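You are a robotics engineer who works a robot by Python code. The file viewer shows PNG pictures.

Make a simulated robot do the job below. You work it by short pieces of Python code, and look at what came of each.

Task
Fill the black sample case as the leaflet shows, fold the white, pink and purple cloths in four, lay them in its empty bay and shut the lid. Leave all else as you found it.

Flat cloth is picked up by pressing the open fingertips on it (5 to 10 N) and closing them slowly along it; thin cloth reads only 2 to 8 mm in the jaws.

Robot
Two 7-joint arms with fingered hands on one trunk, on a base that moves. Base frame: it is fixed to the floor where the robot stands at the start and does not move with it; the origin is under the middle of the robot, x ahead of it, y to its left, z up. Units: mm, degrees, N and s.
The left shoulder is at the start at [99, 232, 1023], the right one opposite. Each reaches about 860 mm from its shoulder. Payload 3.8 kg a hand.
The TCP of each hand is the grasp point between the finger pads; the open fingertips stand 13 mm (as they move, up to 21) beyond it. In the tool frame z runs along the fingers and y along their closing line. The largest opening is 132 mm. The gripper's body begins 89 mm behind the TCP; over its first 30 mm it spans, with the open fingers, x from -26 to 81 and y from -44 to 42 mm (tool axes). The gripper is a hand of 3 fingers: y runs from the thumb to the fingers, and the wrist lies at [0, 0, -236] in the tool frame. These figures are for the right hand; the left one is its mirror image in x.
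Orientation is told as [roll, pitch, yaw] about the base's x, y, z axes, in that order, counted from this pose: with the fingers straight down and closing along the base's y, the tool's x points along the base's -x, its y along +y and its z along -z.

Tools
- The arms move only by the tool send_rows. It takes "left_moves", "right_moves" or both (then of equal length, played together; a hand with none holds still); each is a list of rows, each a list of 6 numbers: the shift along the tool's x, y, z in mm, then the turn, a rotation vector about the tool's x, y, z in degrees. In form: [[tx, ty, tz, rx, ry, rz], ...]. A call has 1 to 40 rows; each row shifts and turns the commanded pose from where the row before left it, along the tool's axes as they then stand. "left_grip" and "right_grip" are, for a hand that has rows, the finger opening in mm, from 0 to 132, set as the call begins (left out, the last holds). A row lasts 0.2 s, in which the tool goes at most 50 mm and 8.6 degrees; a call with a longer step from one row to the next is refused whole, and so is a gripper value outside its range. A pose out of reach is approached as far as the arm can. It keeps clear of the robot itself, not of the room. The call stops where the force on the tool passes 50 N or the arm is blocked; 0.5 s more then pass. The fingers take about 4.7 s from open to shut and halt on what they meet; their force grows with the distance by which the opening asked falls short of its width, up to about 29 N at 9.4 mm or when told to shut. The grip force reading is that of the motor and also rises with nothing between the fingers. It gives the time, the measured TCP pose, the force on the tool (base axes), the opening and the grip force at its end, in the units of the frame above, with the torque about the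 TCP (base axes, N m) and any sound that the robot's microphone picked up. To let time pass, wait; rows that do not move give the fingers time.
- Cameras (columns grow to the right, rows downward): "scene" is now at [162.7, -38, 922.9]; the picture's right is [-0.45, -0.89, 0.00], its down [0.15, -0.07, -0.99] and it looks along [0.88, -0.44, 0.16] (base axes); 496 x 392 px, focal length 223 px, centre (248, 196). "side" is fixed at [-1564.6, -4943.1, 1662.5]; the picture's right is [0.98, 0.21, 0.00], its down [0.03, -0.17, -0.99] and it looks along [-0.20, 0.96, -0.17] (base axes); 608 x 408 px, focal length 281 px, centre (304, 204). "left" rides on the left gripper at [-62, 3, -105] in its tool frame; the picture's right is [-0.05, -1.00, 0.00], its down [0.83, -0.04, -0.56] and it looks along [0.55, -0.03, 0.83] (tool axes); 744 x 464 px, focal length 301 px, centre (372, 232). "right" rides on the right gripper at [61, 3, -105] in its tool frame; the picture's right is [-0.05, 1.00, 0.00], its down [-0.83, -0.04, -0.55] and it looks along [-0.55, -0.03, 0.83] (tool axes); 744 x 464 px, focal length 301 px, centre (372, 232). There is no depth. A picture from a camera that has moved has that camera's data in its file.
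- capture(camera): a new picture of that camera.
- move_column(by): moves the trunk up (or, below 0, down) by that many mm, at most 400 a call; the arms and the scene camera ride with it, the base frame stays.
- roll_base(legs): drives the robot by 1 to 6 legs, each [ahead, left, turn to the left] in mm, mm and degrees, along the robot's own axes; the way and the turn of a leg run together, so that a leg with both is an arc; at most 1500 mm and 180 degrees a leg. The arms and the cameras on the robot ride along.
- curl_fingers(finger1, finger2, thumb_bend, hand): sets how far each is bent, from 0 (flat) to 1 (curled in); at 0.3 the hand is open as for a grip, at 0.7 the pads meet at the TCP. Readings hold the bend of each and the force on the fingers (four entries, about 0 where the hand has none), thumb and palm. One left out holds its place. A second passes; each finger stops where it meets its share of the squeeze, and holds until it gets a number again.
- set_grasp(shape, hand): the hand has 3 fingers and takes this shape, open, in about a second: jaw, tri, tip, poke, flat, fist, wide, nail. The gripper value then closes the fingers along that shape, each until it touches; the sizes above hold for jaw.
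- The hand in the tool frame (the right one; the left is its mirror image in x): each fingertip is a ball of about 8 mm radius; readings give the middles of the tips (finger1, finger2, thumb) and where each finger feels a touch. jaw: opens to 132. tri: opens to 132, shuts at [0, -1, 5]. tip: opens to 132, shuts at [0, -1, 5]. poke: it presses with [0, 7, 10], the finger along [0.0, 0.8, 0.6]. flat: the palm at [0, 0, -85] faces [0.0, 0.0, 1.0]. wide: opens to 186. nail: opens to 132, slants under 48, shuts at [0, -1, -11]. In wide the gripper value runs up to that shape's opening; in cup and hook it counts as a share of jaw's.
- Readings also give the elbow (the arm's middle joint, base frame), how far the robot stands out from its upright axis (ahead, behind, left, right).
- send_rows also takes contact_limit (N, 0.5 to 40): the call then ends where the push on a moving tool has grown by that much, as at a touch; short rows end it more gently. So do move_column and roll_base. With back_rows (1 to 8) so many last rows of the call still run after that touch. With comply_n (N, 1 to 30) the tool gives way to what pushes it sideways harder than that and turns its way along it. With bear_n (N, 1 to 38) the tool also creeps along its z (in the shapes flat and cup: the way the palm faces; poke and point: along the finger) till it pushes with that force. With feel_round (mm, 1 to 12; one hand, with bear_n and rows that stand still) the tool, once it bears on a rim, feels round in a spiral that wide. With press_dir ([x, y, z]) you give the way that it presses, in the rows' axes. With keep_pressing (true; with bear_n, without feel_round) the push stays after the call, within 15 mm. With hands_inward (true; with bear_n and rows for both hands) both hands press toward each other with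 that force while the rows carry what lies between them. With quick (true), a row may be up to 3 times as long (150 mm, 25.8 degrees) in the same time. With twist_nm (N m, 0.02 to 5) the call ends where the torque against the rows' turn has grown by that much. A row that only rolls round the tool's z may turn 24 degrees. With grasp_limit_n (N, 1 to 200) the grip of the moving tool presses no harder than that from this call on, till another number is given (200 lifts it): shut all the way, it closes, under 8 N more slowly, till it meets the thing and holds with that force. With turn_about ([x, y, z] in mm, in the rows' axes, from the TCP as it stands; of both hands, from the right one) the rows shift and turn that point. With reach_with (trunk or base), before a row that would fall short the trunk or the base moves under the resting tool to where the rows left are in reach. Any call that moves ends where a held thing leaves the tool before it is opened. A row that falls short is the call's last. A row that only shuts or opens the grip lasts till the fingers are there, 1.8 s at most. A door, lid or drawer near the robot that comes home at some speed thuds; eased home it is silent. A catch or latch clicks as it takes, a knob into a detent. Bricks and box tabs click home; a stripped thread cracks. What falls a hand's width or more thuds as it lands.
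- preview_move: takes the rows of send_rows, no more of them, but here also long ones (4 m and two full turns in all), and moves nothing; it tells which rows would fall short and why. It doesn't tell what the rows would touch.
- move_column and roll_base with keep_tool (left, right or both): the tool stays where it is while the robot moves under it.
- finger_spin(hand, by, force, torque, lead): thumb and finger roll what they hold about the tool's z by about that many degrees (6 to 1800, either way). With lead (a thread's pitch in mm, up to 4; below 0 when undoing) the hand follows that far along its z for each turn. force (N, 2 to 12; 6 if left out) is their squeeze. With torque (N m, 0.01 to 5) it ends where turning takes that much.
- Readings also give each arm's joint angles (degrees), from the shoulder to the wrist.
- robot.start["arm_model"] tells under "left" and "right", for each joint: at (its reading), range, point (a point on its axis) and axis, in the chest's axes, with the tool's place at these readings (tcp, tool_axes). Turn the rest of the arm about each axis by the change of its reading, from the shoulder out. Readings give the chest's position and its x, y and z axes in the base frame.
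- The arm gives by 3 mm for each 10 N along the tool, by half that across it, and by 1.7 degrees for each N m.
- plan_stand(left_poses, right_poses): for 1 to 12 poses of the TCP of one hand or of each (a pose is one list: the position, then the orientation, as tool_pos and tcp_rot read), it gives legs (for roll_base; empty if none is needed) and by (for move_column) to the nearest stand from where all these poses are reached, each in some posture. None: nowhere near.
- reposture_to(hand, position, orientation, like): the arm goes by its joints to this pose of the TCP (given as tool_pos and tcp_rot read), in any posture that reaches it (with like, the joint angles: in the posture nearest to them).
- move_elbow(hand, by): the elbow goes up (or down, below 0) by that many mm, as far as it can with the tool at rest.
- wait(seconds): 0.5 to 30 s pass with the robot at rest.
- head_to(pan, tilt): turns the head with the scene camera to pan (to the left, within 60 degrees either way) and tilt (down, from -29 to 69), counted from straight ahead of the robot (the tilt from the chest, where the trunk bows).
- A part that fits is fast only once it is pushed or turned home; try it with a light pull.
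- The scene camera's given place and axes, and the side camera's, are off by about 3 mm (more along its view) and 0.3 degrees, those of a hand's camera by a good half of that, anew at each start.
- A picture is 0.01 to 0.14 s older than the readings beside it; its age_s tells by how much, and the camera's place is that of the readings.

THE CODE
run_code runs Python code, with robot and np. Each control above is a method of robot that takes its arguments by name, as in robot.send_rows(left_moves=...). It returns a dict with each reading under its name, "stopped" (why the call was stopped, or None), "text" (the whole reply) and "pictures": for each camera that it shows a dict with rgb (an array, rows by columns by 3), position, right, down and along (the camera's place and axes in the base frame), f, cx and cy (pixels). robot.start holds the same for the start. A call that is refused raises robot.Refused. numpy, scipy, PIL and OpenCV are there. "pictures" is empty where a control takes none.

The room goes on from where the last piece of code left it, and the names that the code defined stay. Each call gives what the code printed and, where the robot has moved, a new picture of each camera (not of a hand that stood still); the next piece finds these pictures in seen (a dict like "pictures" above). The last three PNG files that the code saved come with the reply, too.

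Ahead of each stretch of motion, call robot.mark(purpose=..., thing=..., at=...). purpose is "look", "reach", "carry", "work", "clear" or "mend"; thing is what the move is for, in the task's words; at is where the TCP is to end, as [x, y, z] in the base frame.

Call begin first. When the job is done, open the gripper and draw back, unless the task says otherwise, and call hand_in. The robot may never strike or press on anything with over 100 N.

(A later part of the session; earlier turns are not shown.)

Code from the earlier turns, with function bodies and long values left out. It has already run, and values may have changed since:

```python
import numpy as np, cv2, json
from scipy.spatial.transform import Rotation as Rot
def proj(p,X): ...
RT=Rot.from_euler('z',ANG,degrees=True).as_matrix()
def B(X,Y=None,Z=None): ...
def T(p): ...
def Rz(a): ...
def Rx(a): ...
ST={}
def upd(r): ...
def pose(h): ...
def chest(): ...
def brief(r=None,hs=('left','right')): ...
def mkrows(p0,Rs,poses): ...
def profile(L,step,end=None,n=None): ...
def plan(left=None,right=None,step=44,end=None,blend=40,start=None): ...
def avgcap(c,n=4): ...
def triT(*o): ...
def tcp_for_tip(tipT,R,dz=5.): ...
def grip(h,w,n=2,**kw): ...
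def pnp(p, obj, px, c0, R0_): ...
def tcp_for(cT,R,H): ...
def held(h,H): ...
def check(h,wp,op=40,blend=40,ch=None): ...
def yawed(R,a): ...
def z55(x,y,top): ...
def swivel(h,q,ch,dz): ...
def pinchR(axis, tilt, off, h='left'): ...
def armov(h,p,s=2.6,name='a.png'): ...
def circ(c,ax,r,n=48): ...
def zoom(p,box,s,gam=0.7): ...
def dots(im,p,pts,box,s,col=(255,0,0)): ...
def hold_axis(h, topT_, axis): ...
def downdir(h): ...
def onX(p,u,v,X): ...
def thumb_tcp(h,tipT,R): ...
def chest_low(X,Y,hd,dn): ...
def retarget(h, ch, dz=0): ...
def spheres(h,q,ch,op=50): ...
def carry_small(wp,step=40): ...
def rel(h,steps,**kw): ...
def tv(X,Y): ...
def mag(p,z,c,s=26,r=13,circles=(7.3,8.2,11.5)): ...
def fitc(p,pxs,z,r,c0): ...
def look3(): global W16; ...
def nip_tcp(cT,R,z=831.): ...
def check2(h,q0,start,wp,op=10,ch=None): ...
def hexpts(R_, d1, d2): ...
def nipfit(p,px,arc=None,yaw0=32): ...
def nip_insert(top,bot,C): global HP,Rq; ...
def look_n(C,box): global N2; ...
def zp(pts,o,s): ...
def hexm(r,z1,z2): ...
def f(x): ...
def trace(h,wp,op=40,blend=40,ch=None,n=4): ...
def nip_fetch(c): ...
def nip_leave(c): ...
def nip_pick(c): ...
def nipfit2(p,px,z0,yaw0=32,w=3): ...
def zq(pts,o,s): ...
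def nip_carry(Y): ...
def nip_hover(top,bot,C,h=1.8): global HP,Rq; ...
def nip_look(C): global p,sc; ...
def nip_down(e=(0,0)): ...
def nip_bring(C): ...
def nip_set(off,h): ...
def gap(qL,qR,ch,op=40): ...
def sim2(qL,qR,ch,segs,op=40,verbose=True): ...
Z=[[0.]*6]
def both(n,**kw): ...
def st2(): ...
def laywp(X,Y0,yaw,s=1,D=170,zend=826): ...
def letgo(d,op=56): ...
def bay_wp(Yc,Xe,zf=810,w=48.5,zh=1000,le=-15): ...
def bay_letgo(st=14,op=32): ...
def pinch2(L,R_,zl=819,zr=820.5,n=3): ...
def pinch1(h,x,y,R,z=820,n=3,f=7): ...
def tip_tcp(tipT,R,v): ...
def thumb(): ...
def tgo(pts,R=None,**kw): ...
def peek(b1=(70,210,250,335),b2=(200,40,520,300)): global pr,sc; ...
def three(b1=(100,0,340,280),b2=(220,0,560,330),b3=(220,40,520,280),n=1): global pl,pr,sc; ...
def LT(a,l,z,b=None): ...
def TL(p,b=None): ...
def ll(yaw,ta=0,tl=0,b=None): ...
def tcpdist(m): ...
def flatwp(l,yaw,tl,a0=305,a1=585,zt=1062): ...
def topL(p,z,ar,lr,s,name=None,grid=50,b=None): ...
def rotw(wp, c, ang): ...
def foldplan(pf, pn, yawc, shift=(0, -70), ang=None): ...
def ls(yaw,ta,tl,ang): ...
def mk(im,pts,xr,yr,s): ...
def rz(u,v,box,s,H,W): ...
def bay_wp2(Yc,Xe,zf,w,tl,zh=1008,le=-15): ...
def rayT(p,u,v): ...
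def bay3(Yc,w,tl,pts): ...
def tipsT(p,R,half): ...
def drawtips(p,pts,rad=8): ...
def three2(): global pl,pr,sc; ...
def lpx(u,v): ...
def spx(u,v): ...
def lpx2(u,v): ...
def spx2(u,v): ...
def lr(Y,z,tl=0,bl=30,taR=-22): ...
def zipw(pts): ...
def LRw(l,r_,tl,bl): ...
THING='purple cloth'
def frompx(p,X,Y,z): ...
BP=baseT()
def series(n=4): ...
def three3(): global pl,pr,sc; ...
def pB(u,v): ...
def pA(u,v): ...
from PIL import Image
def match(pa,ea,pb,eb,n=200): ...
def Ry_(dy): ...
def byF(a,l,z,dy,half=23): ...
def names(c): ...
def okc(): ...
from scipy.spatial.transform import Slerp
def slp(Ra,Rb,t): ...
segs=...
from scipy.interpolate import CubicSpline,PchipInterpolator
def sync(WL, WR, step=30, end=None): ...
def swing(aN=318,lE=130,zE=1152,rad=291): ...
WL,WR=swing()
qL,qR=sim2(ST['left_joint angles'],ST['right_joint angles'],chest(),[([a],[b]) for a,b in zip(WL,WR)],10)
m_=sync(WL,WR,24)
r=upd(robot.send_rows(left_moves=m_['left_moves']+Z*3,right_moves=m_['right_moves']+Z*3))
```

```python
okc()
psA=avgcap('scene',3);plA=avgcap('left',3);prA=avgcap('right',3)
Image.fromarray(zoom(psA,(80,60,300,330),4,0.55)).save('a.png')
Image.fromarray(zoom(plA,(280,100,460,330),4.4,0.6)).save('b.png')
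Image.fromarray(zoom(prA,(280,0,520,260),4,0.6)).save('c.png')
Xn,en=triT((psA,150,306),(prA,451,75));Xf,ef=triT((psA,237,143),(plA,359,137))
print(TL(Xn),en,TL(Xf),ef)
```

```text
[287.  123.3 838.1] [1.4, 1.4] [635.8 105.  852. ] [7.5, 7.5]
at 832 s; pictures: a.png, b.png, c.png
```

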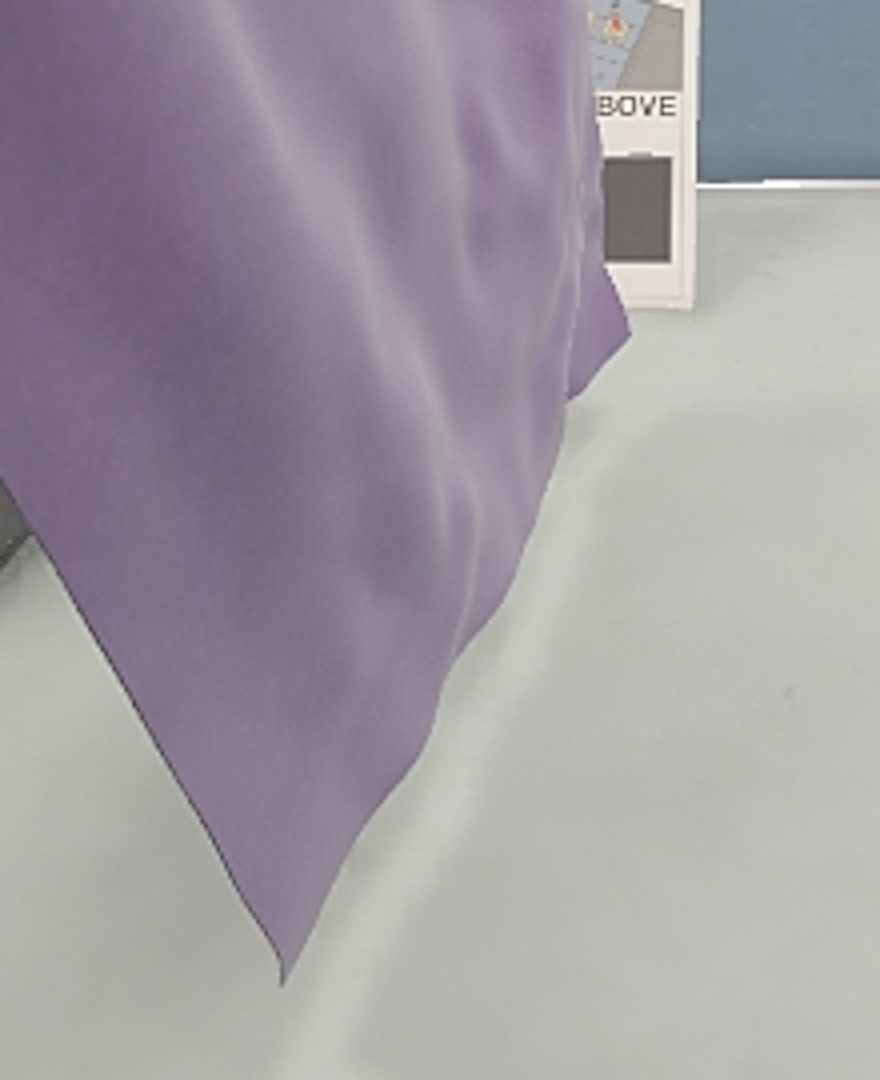

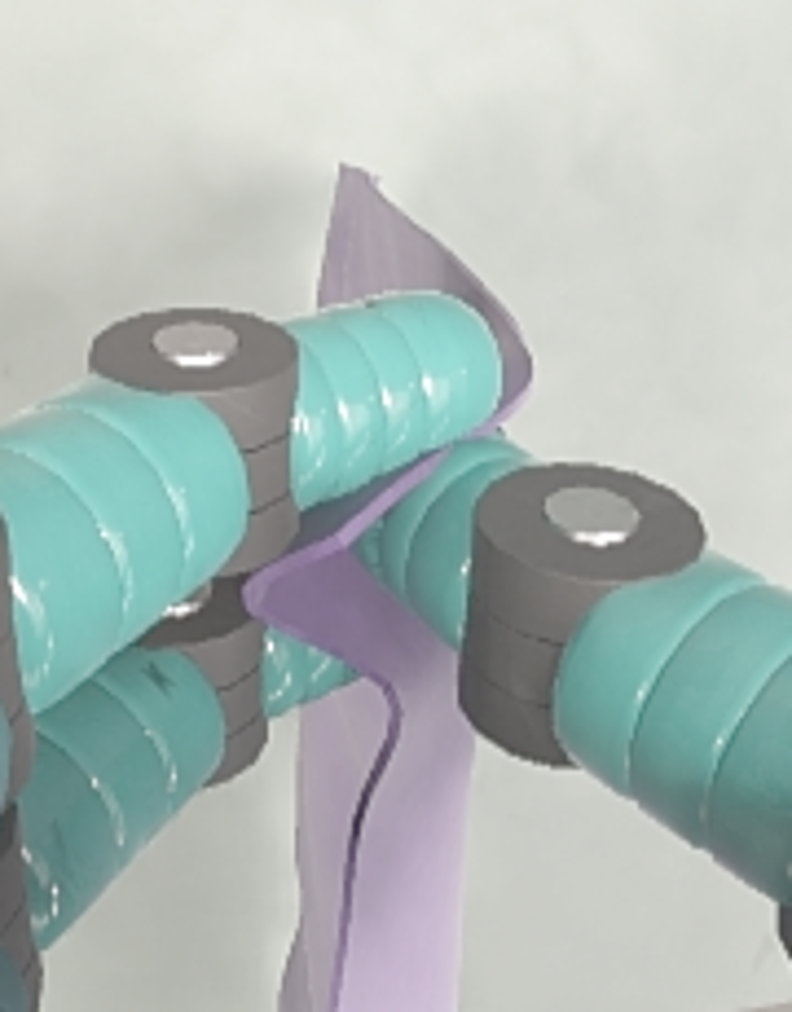

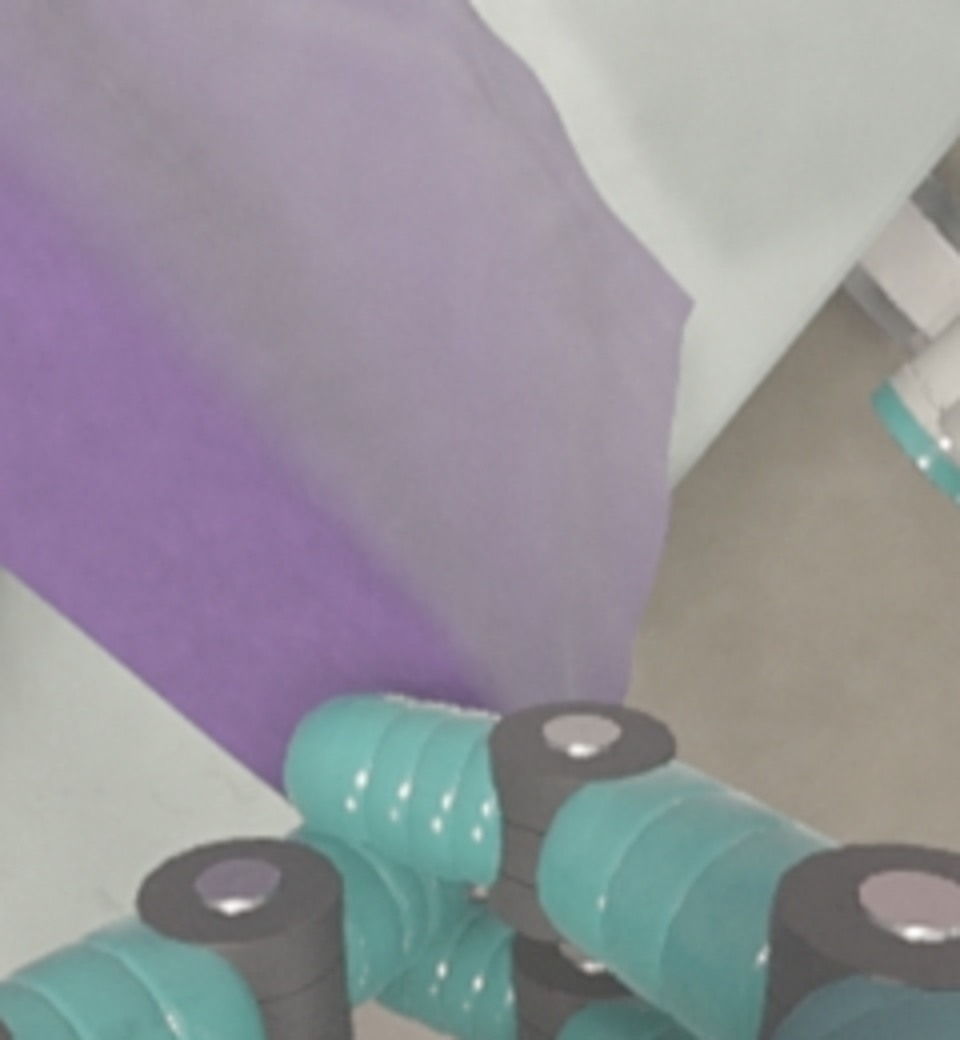

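```python
okc()
path=[(118,1128,0.15),(92,1100,0.35),(20,1030,0.7),(-58,958,1.0)]
WL=[(LT(611+9*min(1,t*3),l,z-4*min(1,t*4)),ll(0,-15-6*t,6-6*t)) for l,z,t in path]
WR=[(LT(318+10*min(1,t*3),l,z+2),ll(135,-5+3*t,-13+6*t)) for l,z,t in path]
m_=sync(WL,WR,19);print(tcpdist(m_))
pv=robot.preview_move(**m_)['text'];print(pv[:200])
sim2(ST['left_joint angles'],ST['right_joint angles'],chest(),[([a],[b]) for a,b in zip(WL,WR)],10)
if pv.startswith('every row'):
    robot.mark(purpose="work",thing=THING,at=list(B(WL[-1][0])))
    r=upd(robot.send_rows(left_moves=m_['left_moves']+Z*1,right_moves=m_['right_moves']+Z*1))
    brief(r);print(TL(T(pose('left')[0])),TL(T(pose('right')[0])))
    psB=avgcap('scene',3);plB2=avgcap('left',3);prB=avgcap('right',3)
    topL(psB,808,(250,700),(-150,200),2,'a.png')
```

```text
[293, 293, 292, 292, 292, 292, 292, 292, 292, 292, 292, 292, 292, 292, 292, 292]
every row is in reach
left fingertips at the last pose, as now bent (base frame): [[523.0, -979.0, 954.0], [505.0, -965.0, 945.0], [511.0, -975.0, 951.0]]
right fingertips at the last pose, as now ben
gap (104, 'fore', 'fore')
   l err 0 mg 29 (140, 'leaflet', 'fing') q [ 127   41 -118   65  -50   64  -54] elb [ 567 -325 1381]
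   r err 0 mg 39 (313, 'table', 'fing') q [122  31 -75 101 -68  76  52] elb [ 493 -836 1362]
gap (100, 'fore', 'fore')
   l err 0 mg 27 (133, 'leaflet', 'fing') q [ 126   37 -120   65  -51   61  -50] elb [ 572 -347 1371]
   r err 0 mg 38 (286, 'table', 'fing') q [119  34 -77 106 -70  74  52] elb [ 495 -858 1349]
gap (98, 'fore', 'fore')
   l err 0 mg 25 (134, 'leaflet', 'fing') q [ 123   25 -122   62  -55   54  -41] elb [ 578 -410 1338]
   r err 0 mg 26 (216, 'table', 'fing') q [111  43 -83 118 -77  70  53] elb [ 489 -917 1317]
gap (88, 'fore', 'fore')
   l err 0 mg 24 (137, 'table', 'fing') q [ 116    8 -123   48  -57   53  -36] elb [ 568 -486 1272]
   r err 0 mg 17 (145, 'table', 'fing') q [103  53 -90 127 -87  66  50] elb [ 467 -976 1280]
t 836.2 stopped None [("left joints allow a turn about the tool's z of", [140.0, -220.0]), ("right joints allow a turn about the tool's z of", [120.0, -220.0]), ('stops so far', 1)]
left T [ 828.8 -721.   954.3] rpyT [  0.1 -21.1 -10.1] F [-1.7  1.8 -0.7] open 0.0 gf 28.8 ff [0.1, 0.0, 0.1, 0.1, 0.1, 0.1] q [115.9, 8.6, -122.8, 48.1, -57.5, 53.0, -35.4] elb [ 568.9 -484.9 1272.1]
right T [ 541.9 -669.5  960.1] rpyT [ -6.5  -3.3 125.4] F [ 1.  -1.5 -1.3] open 0.0 gf 29.5 ff [0.0, 0.0, 0.0, 0.0, 0.0, 0.1] q [102.6, 52.6, -89.8, 127.1, -87.5, 66.1, 49.6] elb [ 467.5 -976.  1279.1]
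[619.5 -58.2 954.3] [328.  -57.8 960.1]
at 836 s; pictures: scene, right, left, side, a.png
```

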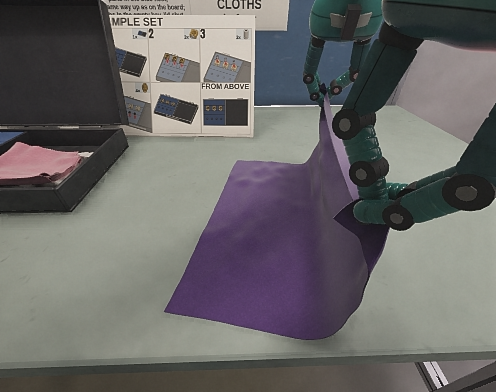

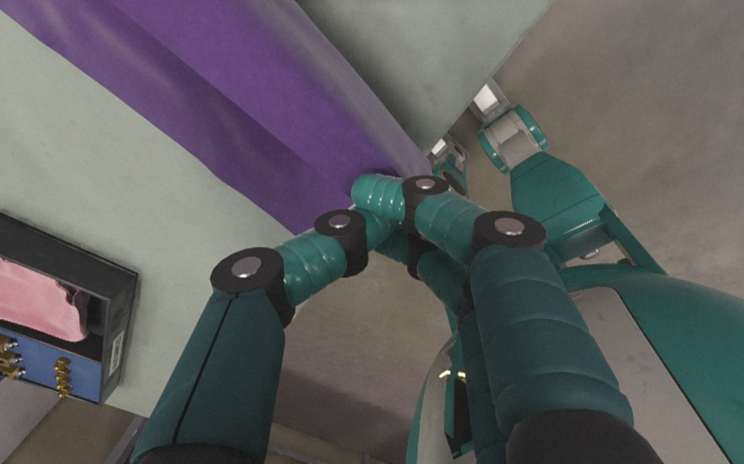

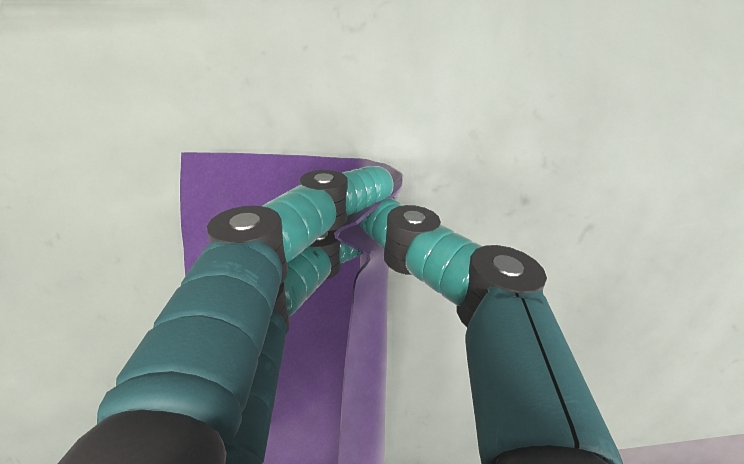

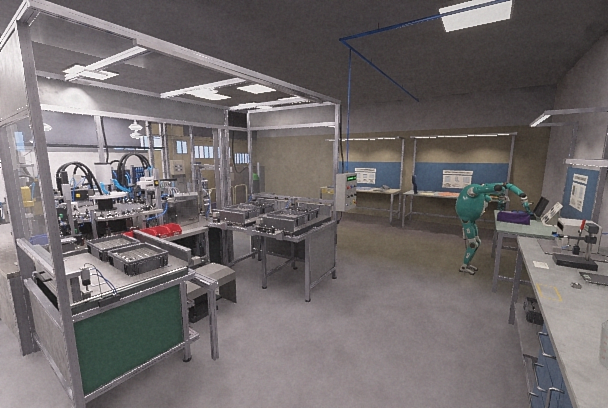

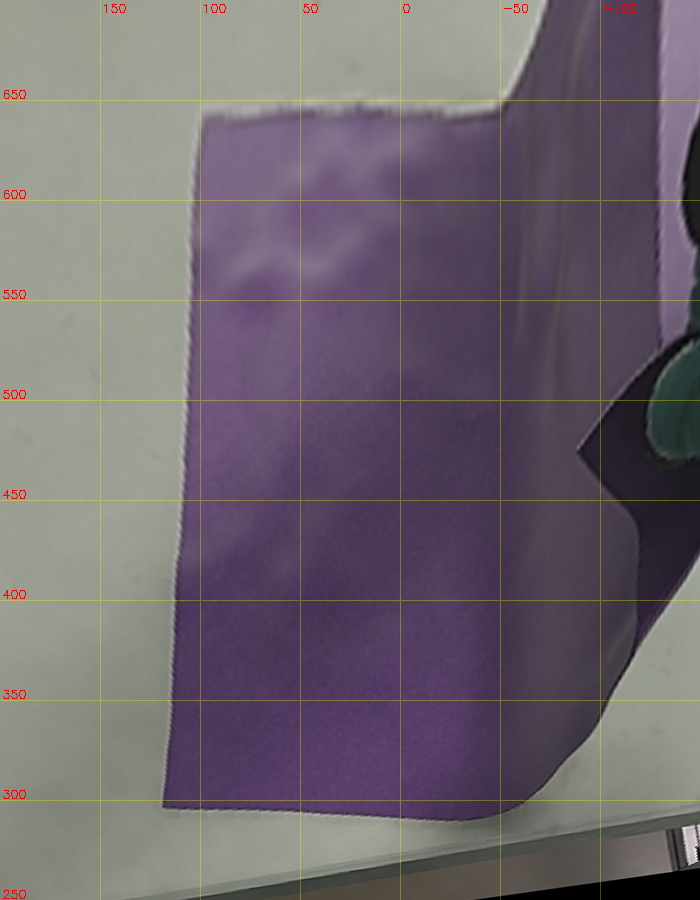

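```python
okc()
def onz(p_,u,v,z):
    o_,d_=rayT(p_,u,v);return o_+d_*(z-o_[2])/d_[2]
print(TL(onz(plB2,181,152.5,804)),TL(onz(psB,164,311.5,807)),TL(onz(psB,237,160.5,807)))
Xf,ef=triT((plB2,181,152.5),(psB,237,160.5));print(TL(Xf),ef)
Image.fromarray(zoom(psB,(290,130,440,290),6,0.5)).save('a.png')
Image.fromarray(zoom(psB,(280,50,380,150),8,0.5)).save('b.png')
for h in('left','right'):
    pp,RR=pose(h);print(h,[np.round(proj(psB,pp+RR@np.array(t_)),1) for t_ in ST[h+'_fingertips']])
```

```text
[641.3 104.8 804. ] [297.1 119.3 807. ] [642.5 100.  807. ]
[641.1 100.7 808.5] [1.2, 1.2]
left [array([320.8,  96.4]), array([319.5, 104.7]), array([323.1,  99.5])]
right [array([381.4, 198. ]), array([367.2, 216.3]), array([374.5, 203.4])]
at 836 s; pictures: a.png, b.png
```

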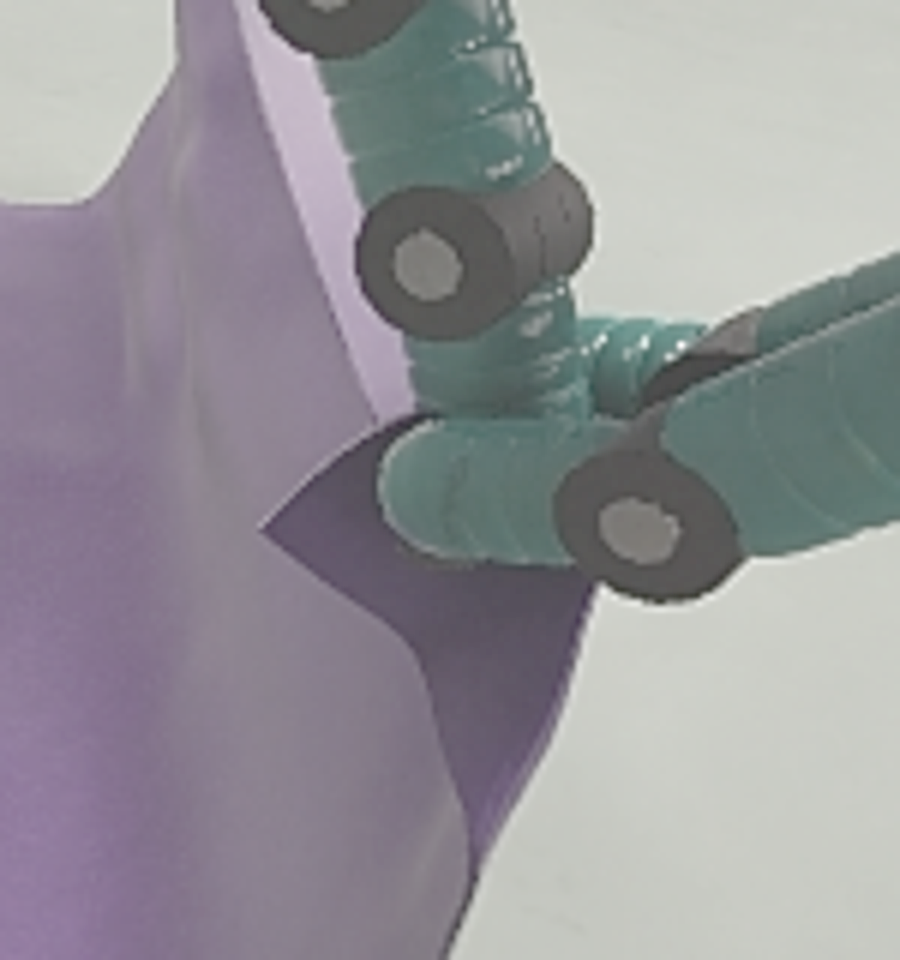

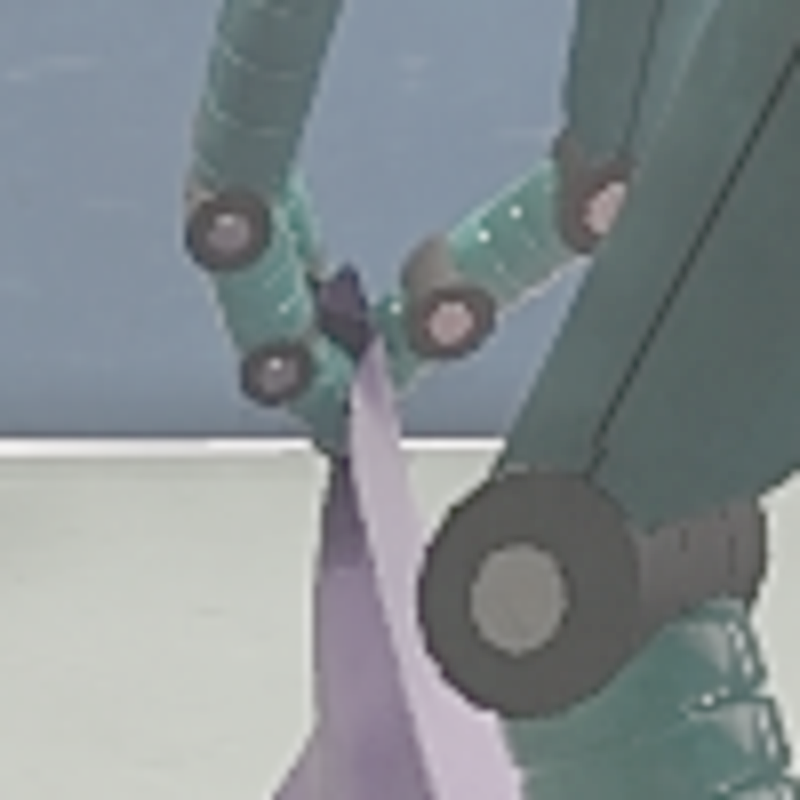

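```python
okc()
path=[(-5,928,0.3),(48,882,0.62),(78,845,0.88),(88,830,1.0)]
WL=[(LT(619.5-3*t,l-10*t,z-5+5*t),ll(0,-21+6*t,14*t)) for l,z,t in path]
WR=[(LT(328-5*t,l,z+1),ll(135,-2+2*t,-7+15*t)) for l,z,t in path]
m_=sync(WL,WR,18);print(tcpdist(m_))
pv=robot.preview_move(**m_)['text'];print(pv[:100])
sim2(ST['left_joint angles'],ST['right_joint angles'],chest(),[([a],[b]) for a,b in zip(WL,WR)],10)
if pv.startswith('every row'):
    robot.mark(purpose="work",thing=THING,at=list(B(WL[-1][0])))
    r=upd(robot.send_rows(left_moves=m_['left_moves']+Z*1,right_moves=m_['right_moves']+Z*1))
    brief(r);print(TL(T(pose('left')[0])),TL(T(pose('right')[0])))
    psC=avgcap('scene',3);plC=avgcap('left',3);prC=avgcap('right',3)
    topL(psC,810,(250,700),(-150,200),2,'a.png')
    Image.fromarray(zoom(psC,(130,120,370,360),4,0.55)).save('b.png')
    Image.fromarray(zoom(plC,(220,60,560,360),3,0.6)).save('c.png')
```

```text
[292, 292, 292, 292, 292, 292, 293, 293, 293, 293, 293, 294, 294]
every row is in reach
left fingertips at the last pose, as now bent (base frame): [[590.0, -861.0, 8
gap (89, 'fore', 'fore')
   l err 0 mg 23 (107, 'table', 'fing') q [ 114   18 -124   59  -59   44  -36] elb [ 590 -435 1277]
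   r err 0 mg 20 (115, 'table', 'fing') q [103  38 -92 118 -89  68  55] elb [ 509 -907 1262]
gap (89, 'fore', 'fore')
   l err 0 mg 23 (62, 'table', 'fing') q [ 108   25 -124   64  -59   37  -40] elb [ 607 -387 1257]
   r err 0 mg 30 (70, 'table', 'fing') q [102  23 -95 105 -89  70  56] elb [ 533 -832 1230]
gap (87, 'fore', 'fore')
   l err 0 mg 24 (26, 'table', 'fing') q [ 102   29 -121   63  -58   34  -47] elb [ 615 -358 1227]
   r err 0 mg 36 (32, 'table', 'fing') q [100  13 -97  93 -89  72  55] elb [ 536 -782 1202]
gap (86, 'fore', 'fore')
   l err 0 mg 28 (11, 'table', 'fing') q [  99   30 -119   62  -57   34  -50] elb [ 617 -348 1213]
   r err 0 mg 32 (17, 'table', 'fing') q [ 99   9 -98  89 -88  73  54] elb [ 534 -762 1190]
t 839.3 stopped None [("left joints allow a turn about the tool's z of", [130.0, -250.0]), ("right joints allow a turn about the tool's z of", [120.0, -220.0]), ('stops so far', 1)]
left T [ 850.1 -586.2  828.9] rpyT [-14.6 -14.9  -6.3] F [-2.8  1.3 -0.4] open 0.0 gf 29.0 ff [0.1, 0.0, 0.0, 0.0, 0.1, 0.0] q [98.7, 30.2, -120.0, 62.3, -57.0, 33.1, -49.9] elb [ 616.6 -348.6 1213. ]
right T [ 562.8 -524.8  831.3] rpyT [  5.7   5.8 125. ] F [ 2.2 -1.7 -1.1] open 0.0 gf 29.0 ff [0.0, 0.0, 0.0, 0.1, 0.0, 0.1] q [99.3, 8.8, -97.7, 88.4, -87.9, 73.0, 53.9] elb [ 534.5 -761.2 1191. ]
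[616.9  78.2 828.9] [323.2  88.2 831.3]
at 839 s; pictures: scene, right, left, side, a.png, b.png, c.png
```

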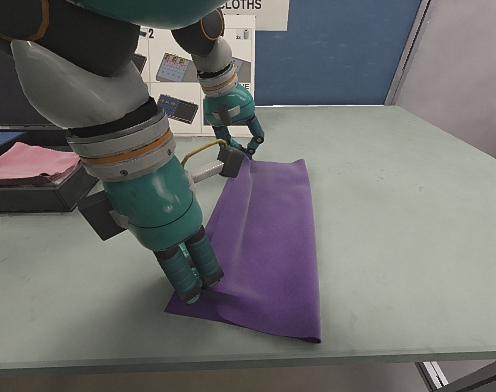

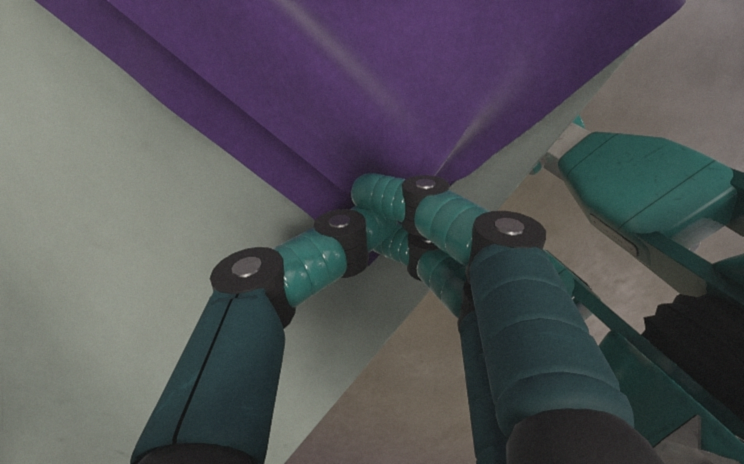

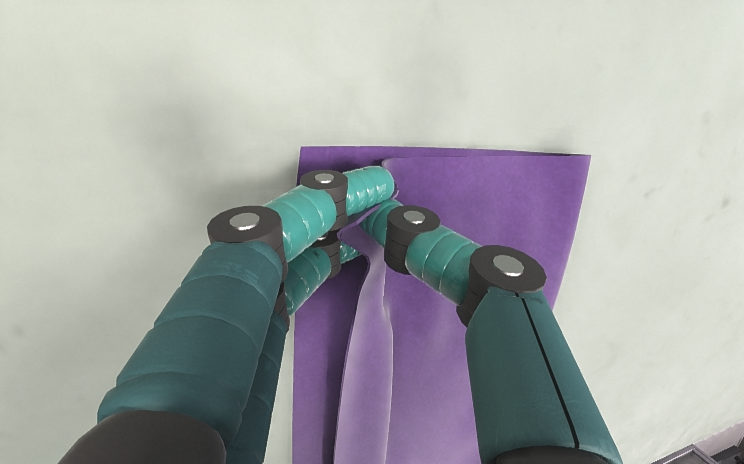

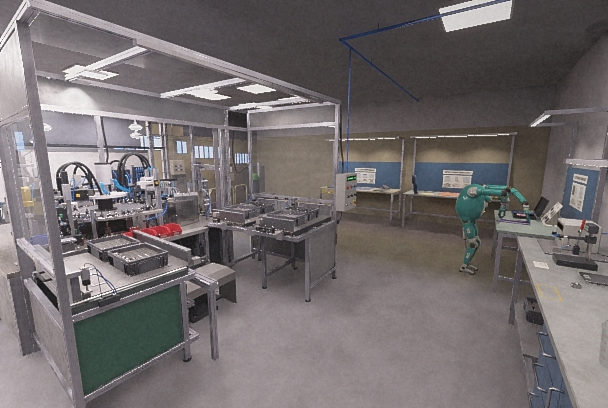

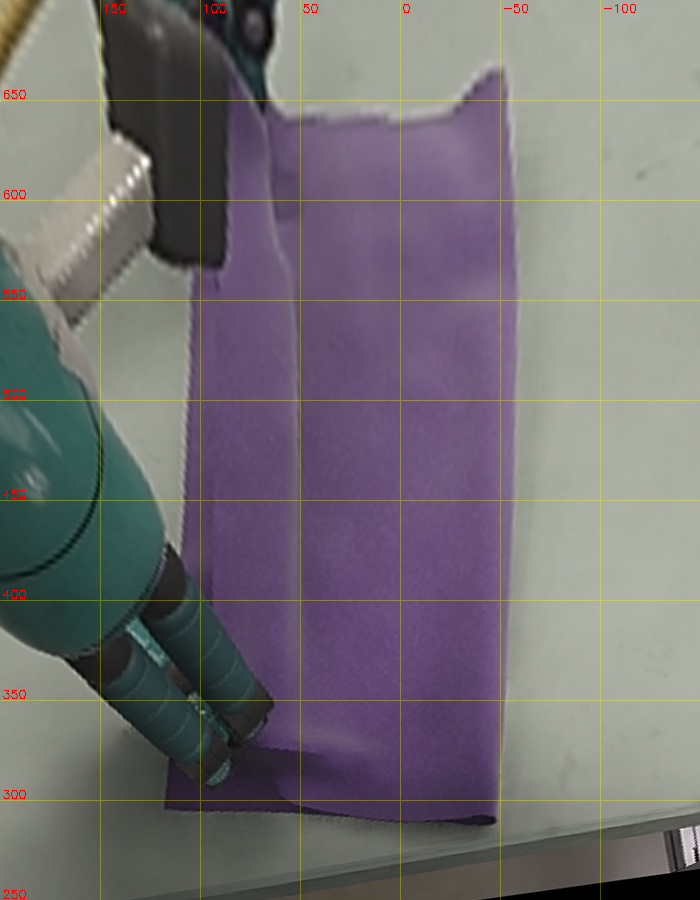

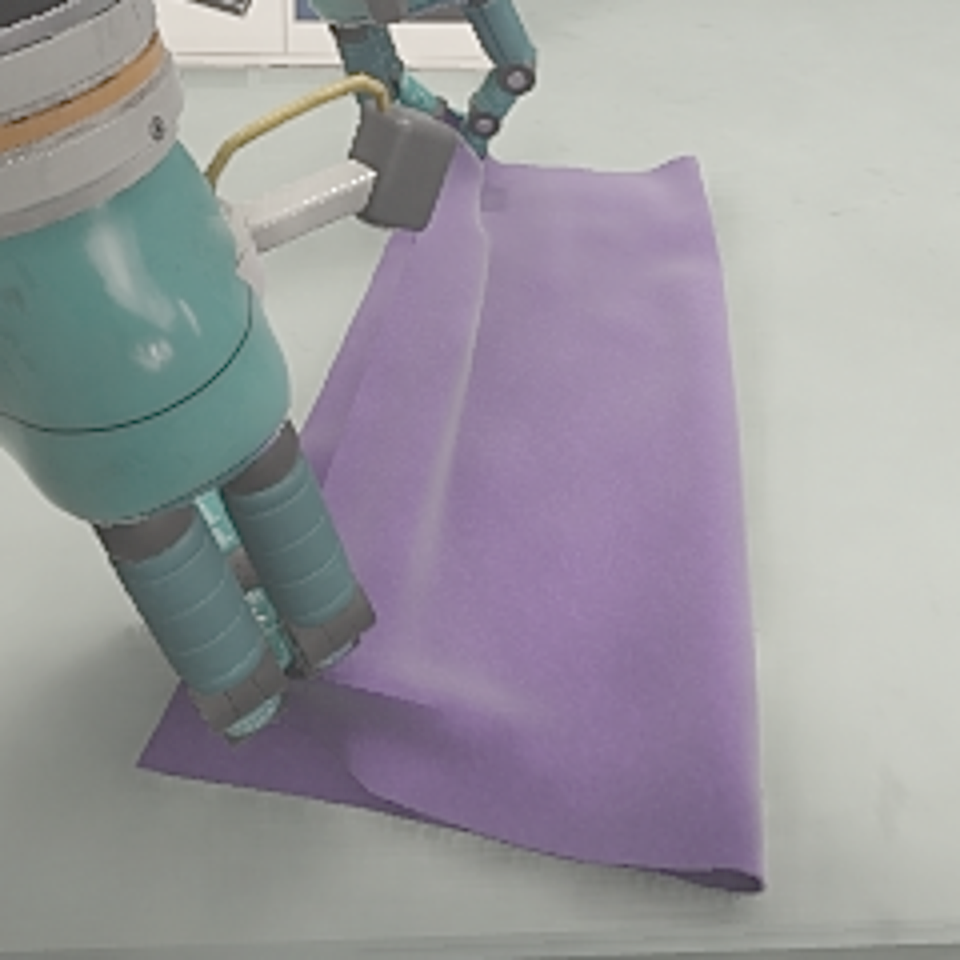

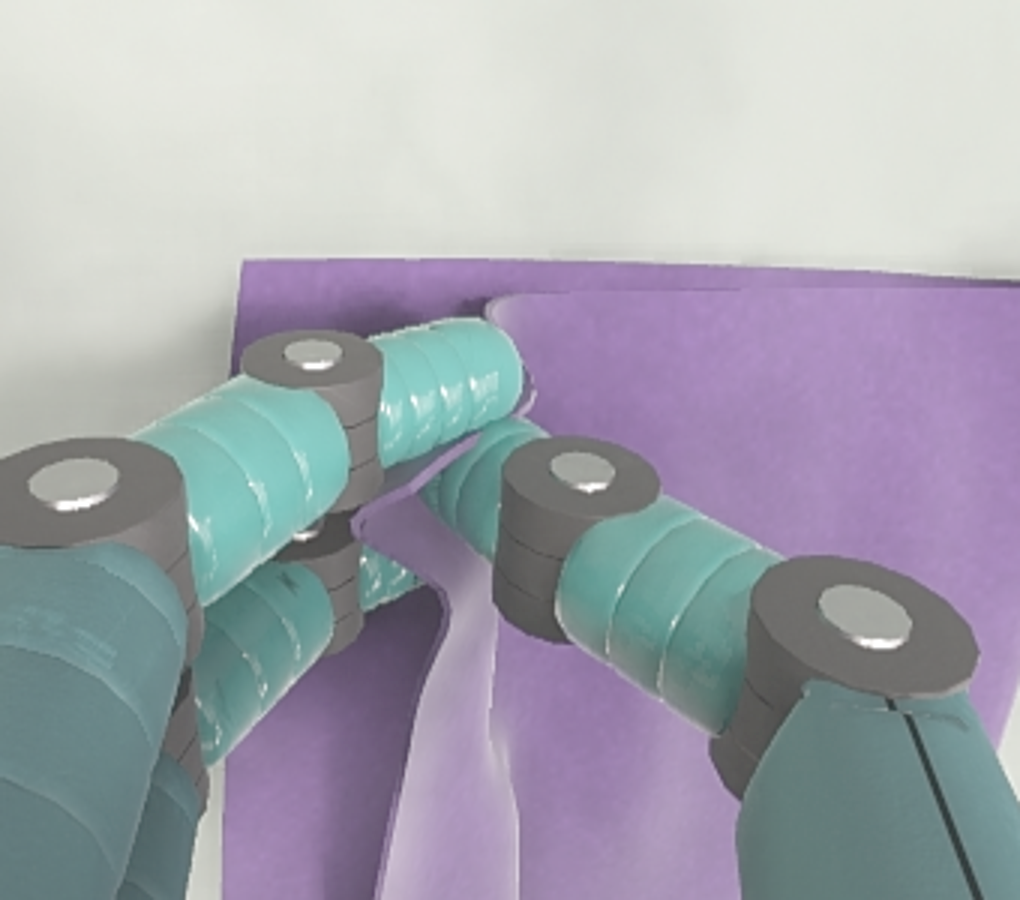

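```python
okc()
dl=LT(0,1,0)-LT(0,0,0)
robot.mark(purpose="clear",thing=THING,at=list(B(T(pose('left')[0])+dl*27+(0,0,30))))
r=letgo(dl,op=44)
brief(r)
psD=avgcap('scene',3);plD=avgcap('left',3);prD=avgcap('right',3)
topL(psD,810,(250,700),(-150,200),2,'a.png')
topL(plD,808,(500,700),(-100,180),3,'b.png')
topL(prD,808,(250,450),(-100,180),3,'c.png')
```

```text
t 841.3 stopped None [("left joints allow a turn about the tool's z of", [120.0, -250.0]), ("right joints allow a turn about the tool's z of", [120.0, -220.0]), ('stops so far', 1)]
left T [ 855.  -560.1  858.4] rpyT [-14.6 -14.4  -6.3] F [-0.5  1.3 -0.6] open 44.6 gf 0.0 ff [0.0, 0.1, 0.0, 0.0, 0.0, 0.1] q [100.8, 35.7, -118.8, 66.0, -56.5, 35.6, -52.1] elb [ 616.  -321.9 1234. ]
right T [ 567.5 -498.3  861.3] rpyT [  5.8   5.6 125. ] F [ 0.  -1.2 -1.3] open 45.0 gf 0.0 ff [0.0, 0.0, 0.0, 0.1, 0.0, 0.0] q [102.1, 6.2, -94.3, 84.6, -84.6, 76.2, 52.4] elb [ 532.4 -741.8 1203. ]
at 841 s; pictures: scene, right, left, side, a.png, b.png, c.png
```

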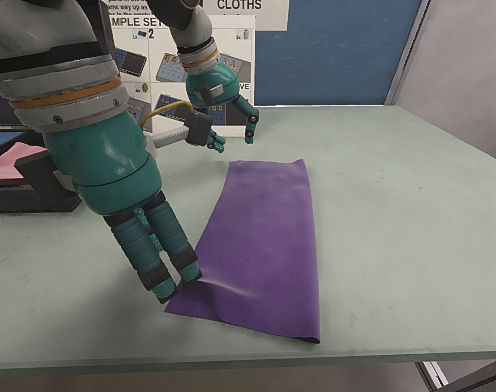

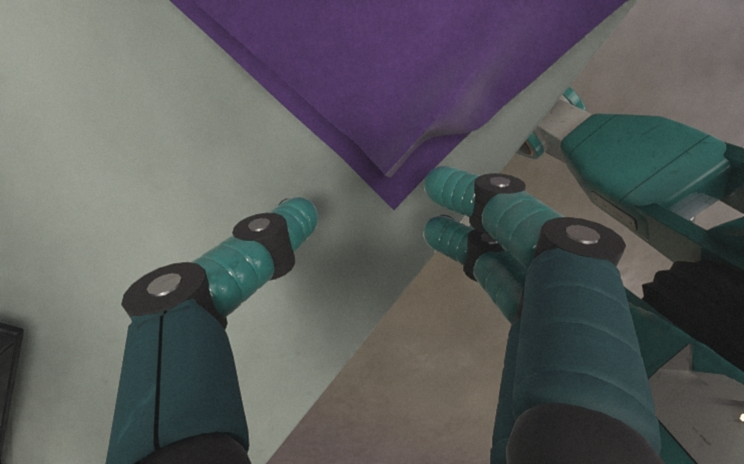

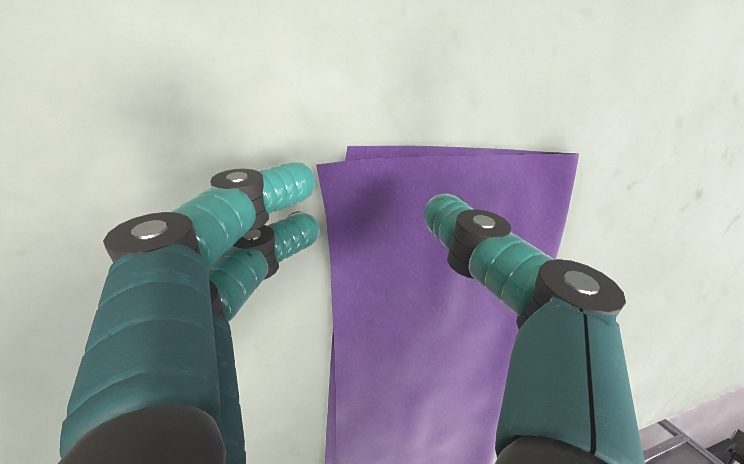

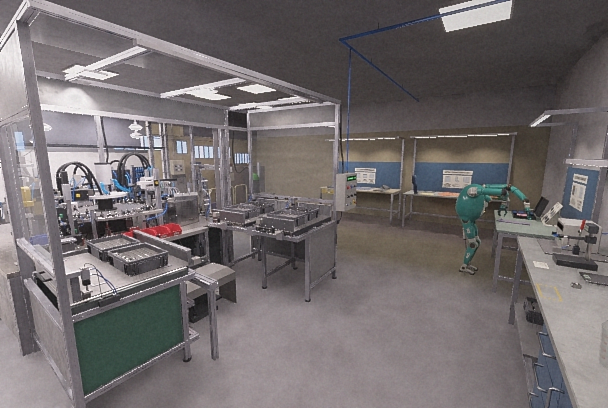

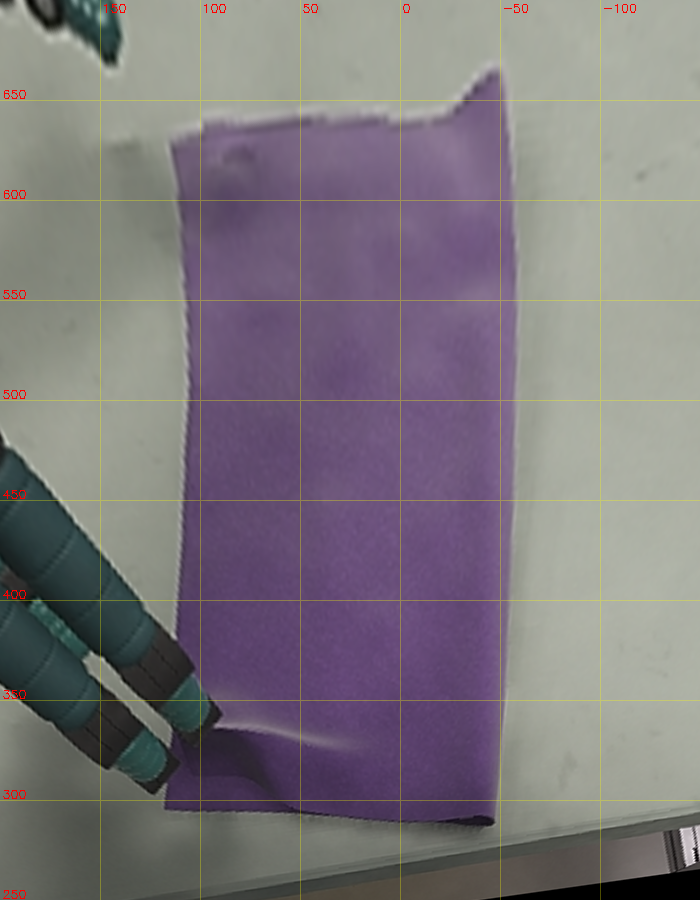

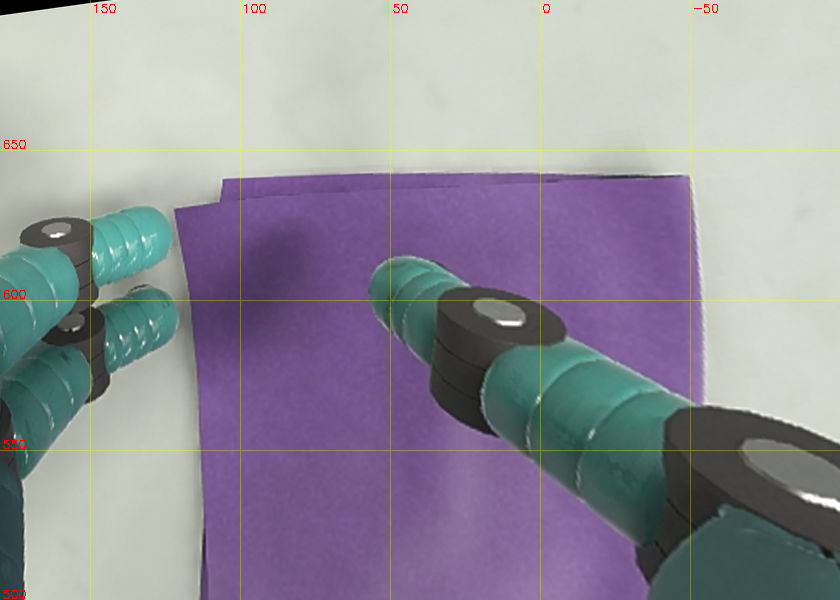

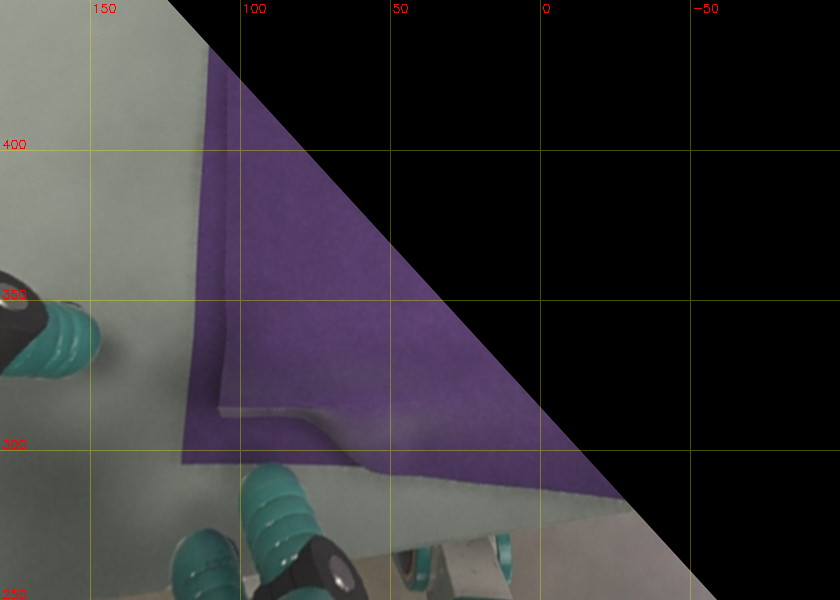

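```python
okc()
ax=BP[2]-1.2
RL2=ls(90,0,1.5,ax);RR2=ls(90,0,-1.5,ax)
pL2=LT(468.5,92,819);pR2=LT(465.5,-36,820)
WL=[(LT(580,125,885),slp(pose('left')[1],RL2,0.35)),(LT(500,112,880),slp(pose('left')[1],RL2,0.85)),(pL2+(0,0,32),RL2)]
WR=[(LT(340,45,885),slp(pose('right')[1],RR2,0.4)),(LT(425,-30,880),slp(pose('right')[1],RR2,0.9)),(pR2+(0,0,32),RR2)]
m_=sync(WL,WR,34);print(tcpdist(m_))
pv=robot.preview_move(**m_)['text'];print(pv[:100])
sim2(ST['left_joint angles'],ST['right_joint angles'],chest(),[([a],[b]) for a,b in zip(WL,WR)],52)
if pv.startswith('every row'):
    robot.mark(purpose="reach",thing=THING,at=list(B(pL2)))
    r=upd(robot.send_rows(left_grip=52,right_grip=52,**m_))
    brief(r);print(TL(T(pose('left')[0])),TL(T(pose('right')[0])))
    psE=avgcap('scene',3);plE=avgcap('left',3);prE=avgcap('right',3)
    topL(psE,810,(250,700),(-150,200),2,'a.png')
    topL(plE,808,(270,670),(-100,180),2.2,'b.png')
    topL(prE,808,(270,670),(-100,180),2.2,'c.png')
```

```text
[289, 278, 268, 259, 249, 236, 220, 202, 184, 168, 154, 135, 128]
every row is in reach
left fingertips at the last pose, as now bent (base frame): [[441.0, -739.0, 8
gap (85, 'fore', 'fore')
   l err 0 mg 16 (38, 'table', 'fing') q [ 112   36 -131   77  -53   35  -16] elb [ 604 -333 1295]
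   r err 0 mg 31 (48, 'table', 'fing') q [102  22 -94 100 -85  72  70] elb [ 533 -829 1229]
gap (87, 'fore', 'fore')
   l err 0 mg 6 (64, 'table', 'fing') q [ 122   29 -141   88  -39   35   28] elb [ 586 -378 1335]
   r err 0 mg 43 (67, 'table', 'fing') q [ 97  36 -95  96 -86  68  75] elb [ 514 -909 1225]
gap (66, 'palm', 'palm')
   l err 0 mg 4 (38, 'table', 'fing') q [ 121   24 -143   89  -34   32   40] elb [ 585 -405 1324]
   r err 0 mg 48 (39, 'table', 'fing') q [ 94  34 -96  86 -85  66  71] elb [ 517 -902 1201]
t 845.1 stopped None [("left joints allow a turn about the tool's z of", [230.0, -130.0]), ("right joints allow a turn about the tool's z of", [100.0, -240.0]), ('stops so far', 1)]
left T [ 705.7 -547.3  852.9] rpyT [-0.1  1.4 78.6] F [-0.3  0.7  0.3] open 51.5 gf 0.1 ff [0.0, 0.0, 0.1, 0.0, 0.0, 0.1] q [114.0, 32.6, -129.1, 90.3, -58.0, 41.2, 55.6] elb [ 602.2 -355.3 1299. ]
right T [ 680.5 -670.9  850.2] rpyT [ 0.3 -1.7 78.8] F [-0.1 -1.2 -1.1] open 52.1 gf 0.1 ff [0.0, 0.0, 0.0, 0.1, 0.0, 0.0] q [94.0, 33.5, -96.2, 85.8, -85.0, 65.4, 70.9] elb [ 517.9 -900.7 1201. ]
[467.8  91.2 852.9] [464.7 -35.  850.2]
at 845 s; pictures: scene, right, left, side, a.png, b.png, c.png
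```

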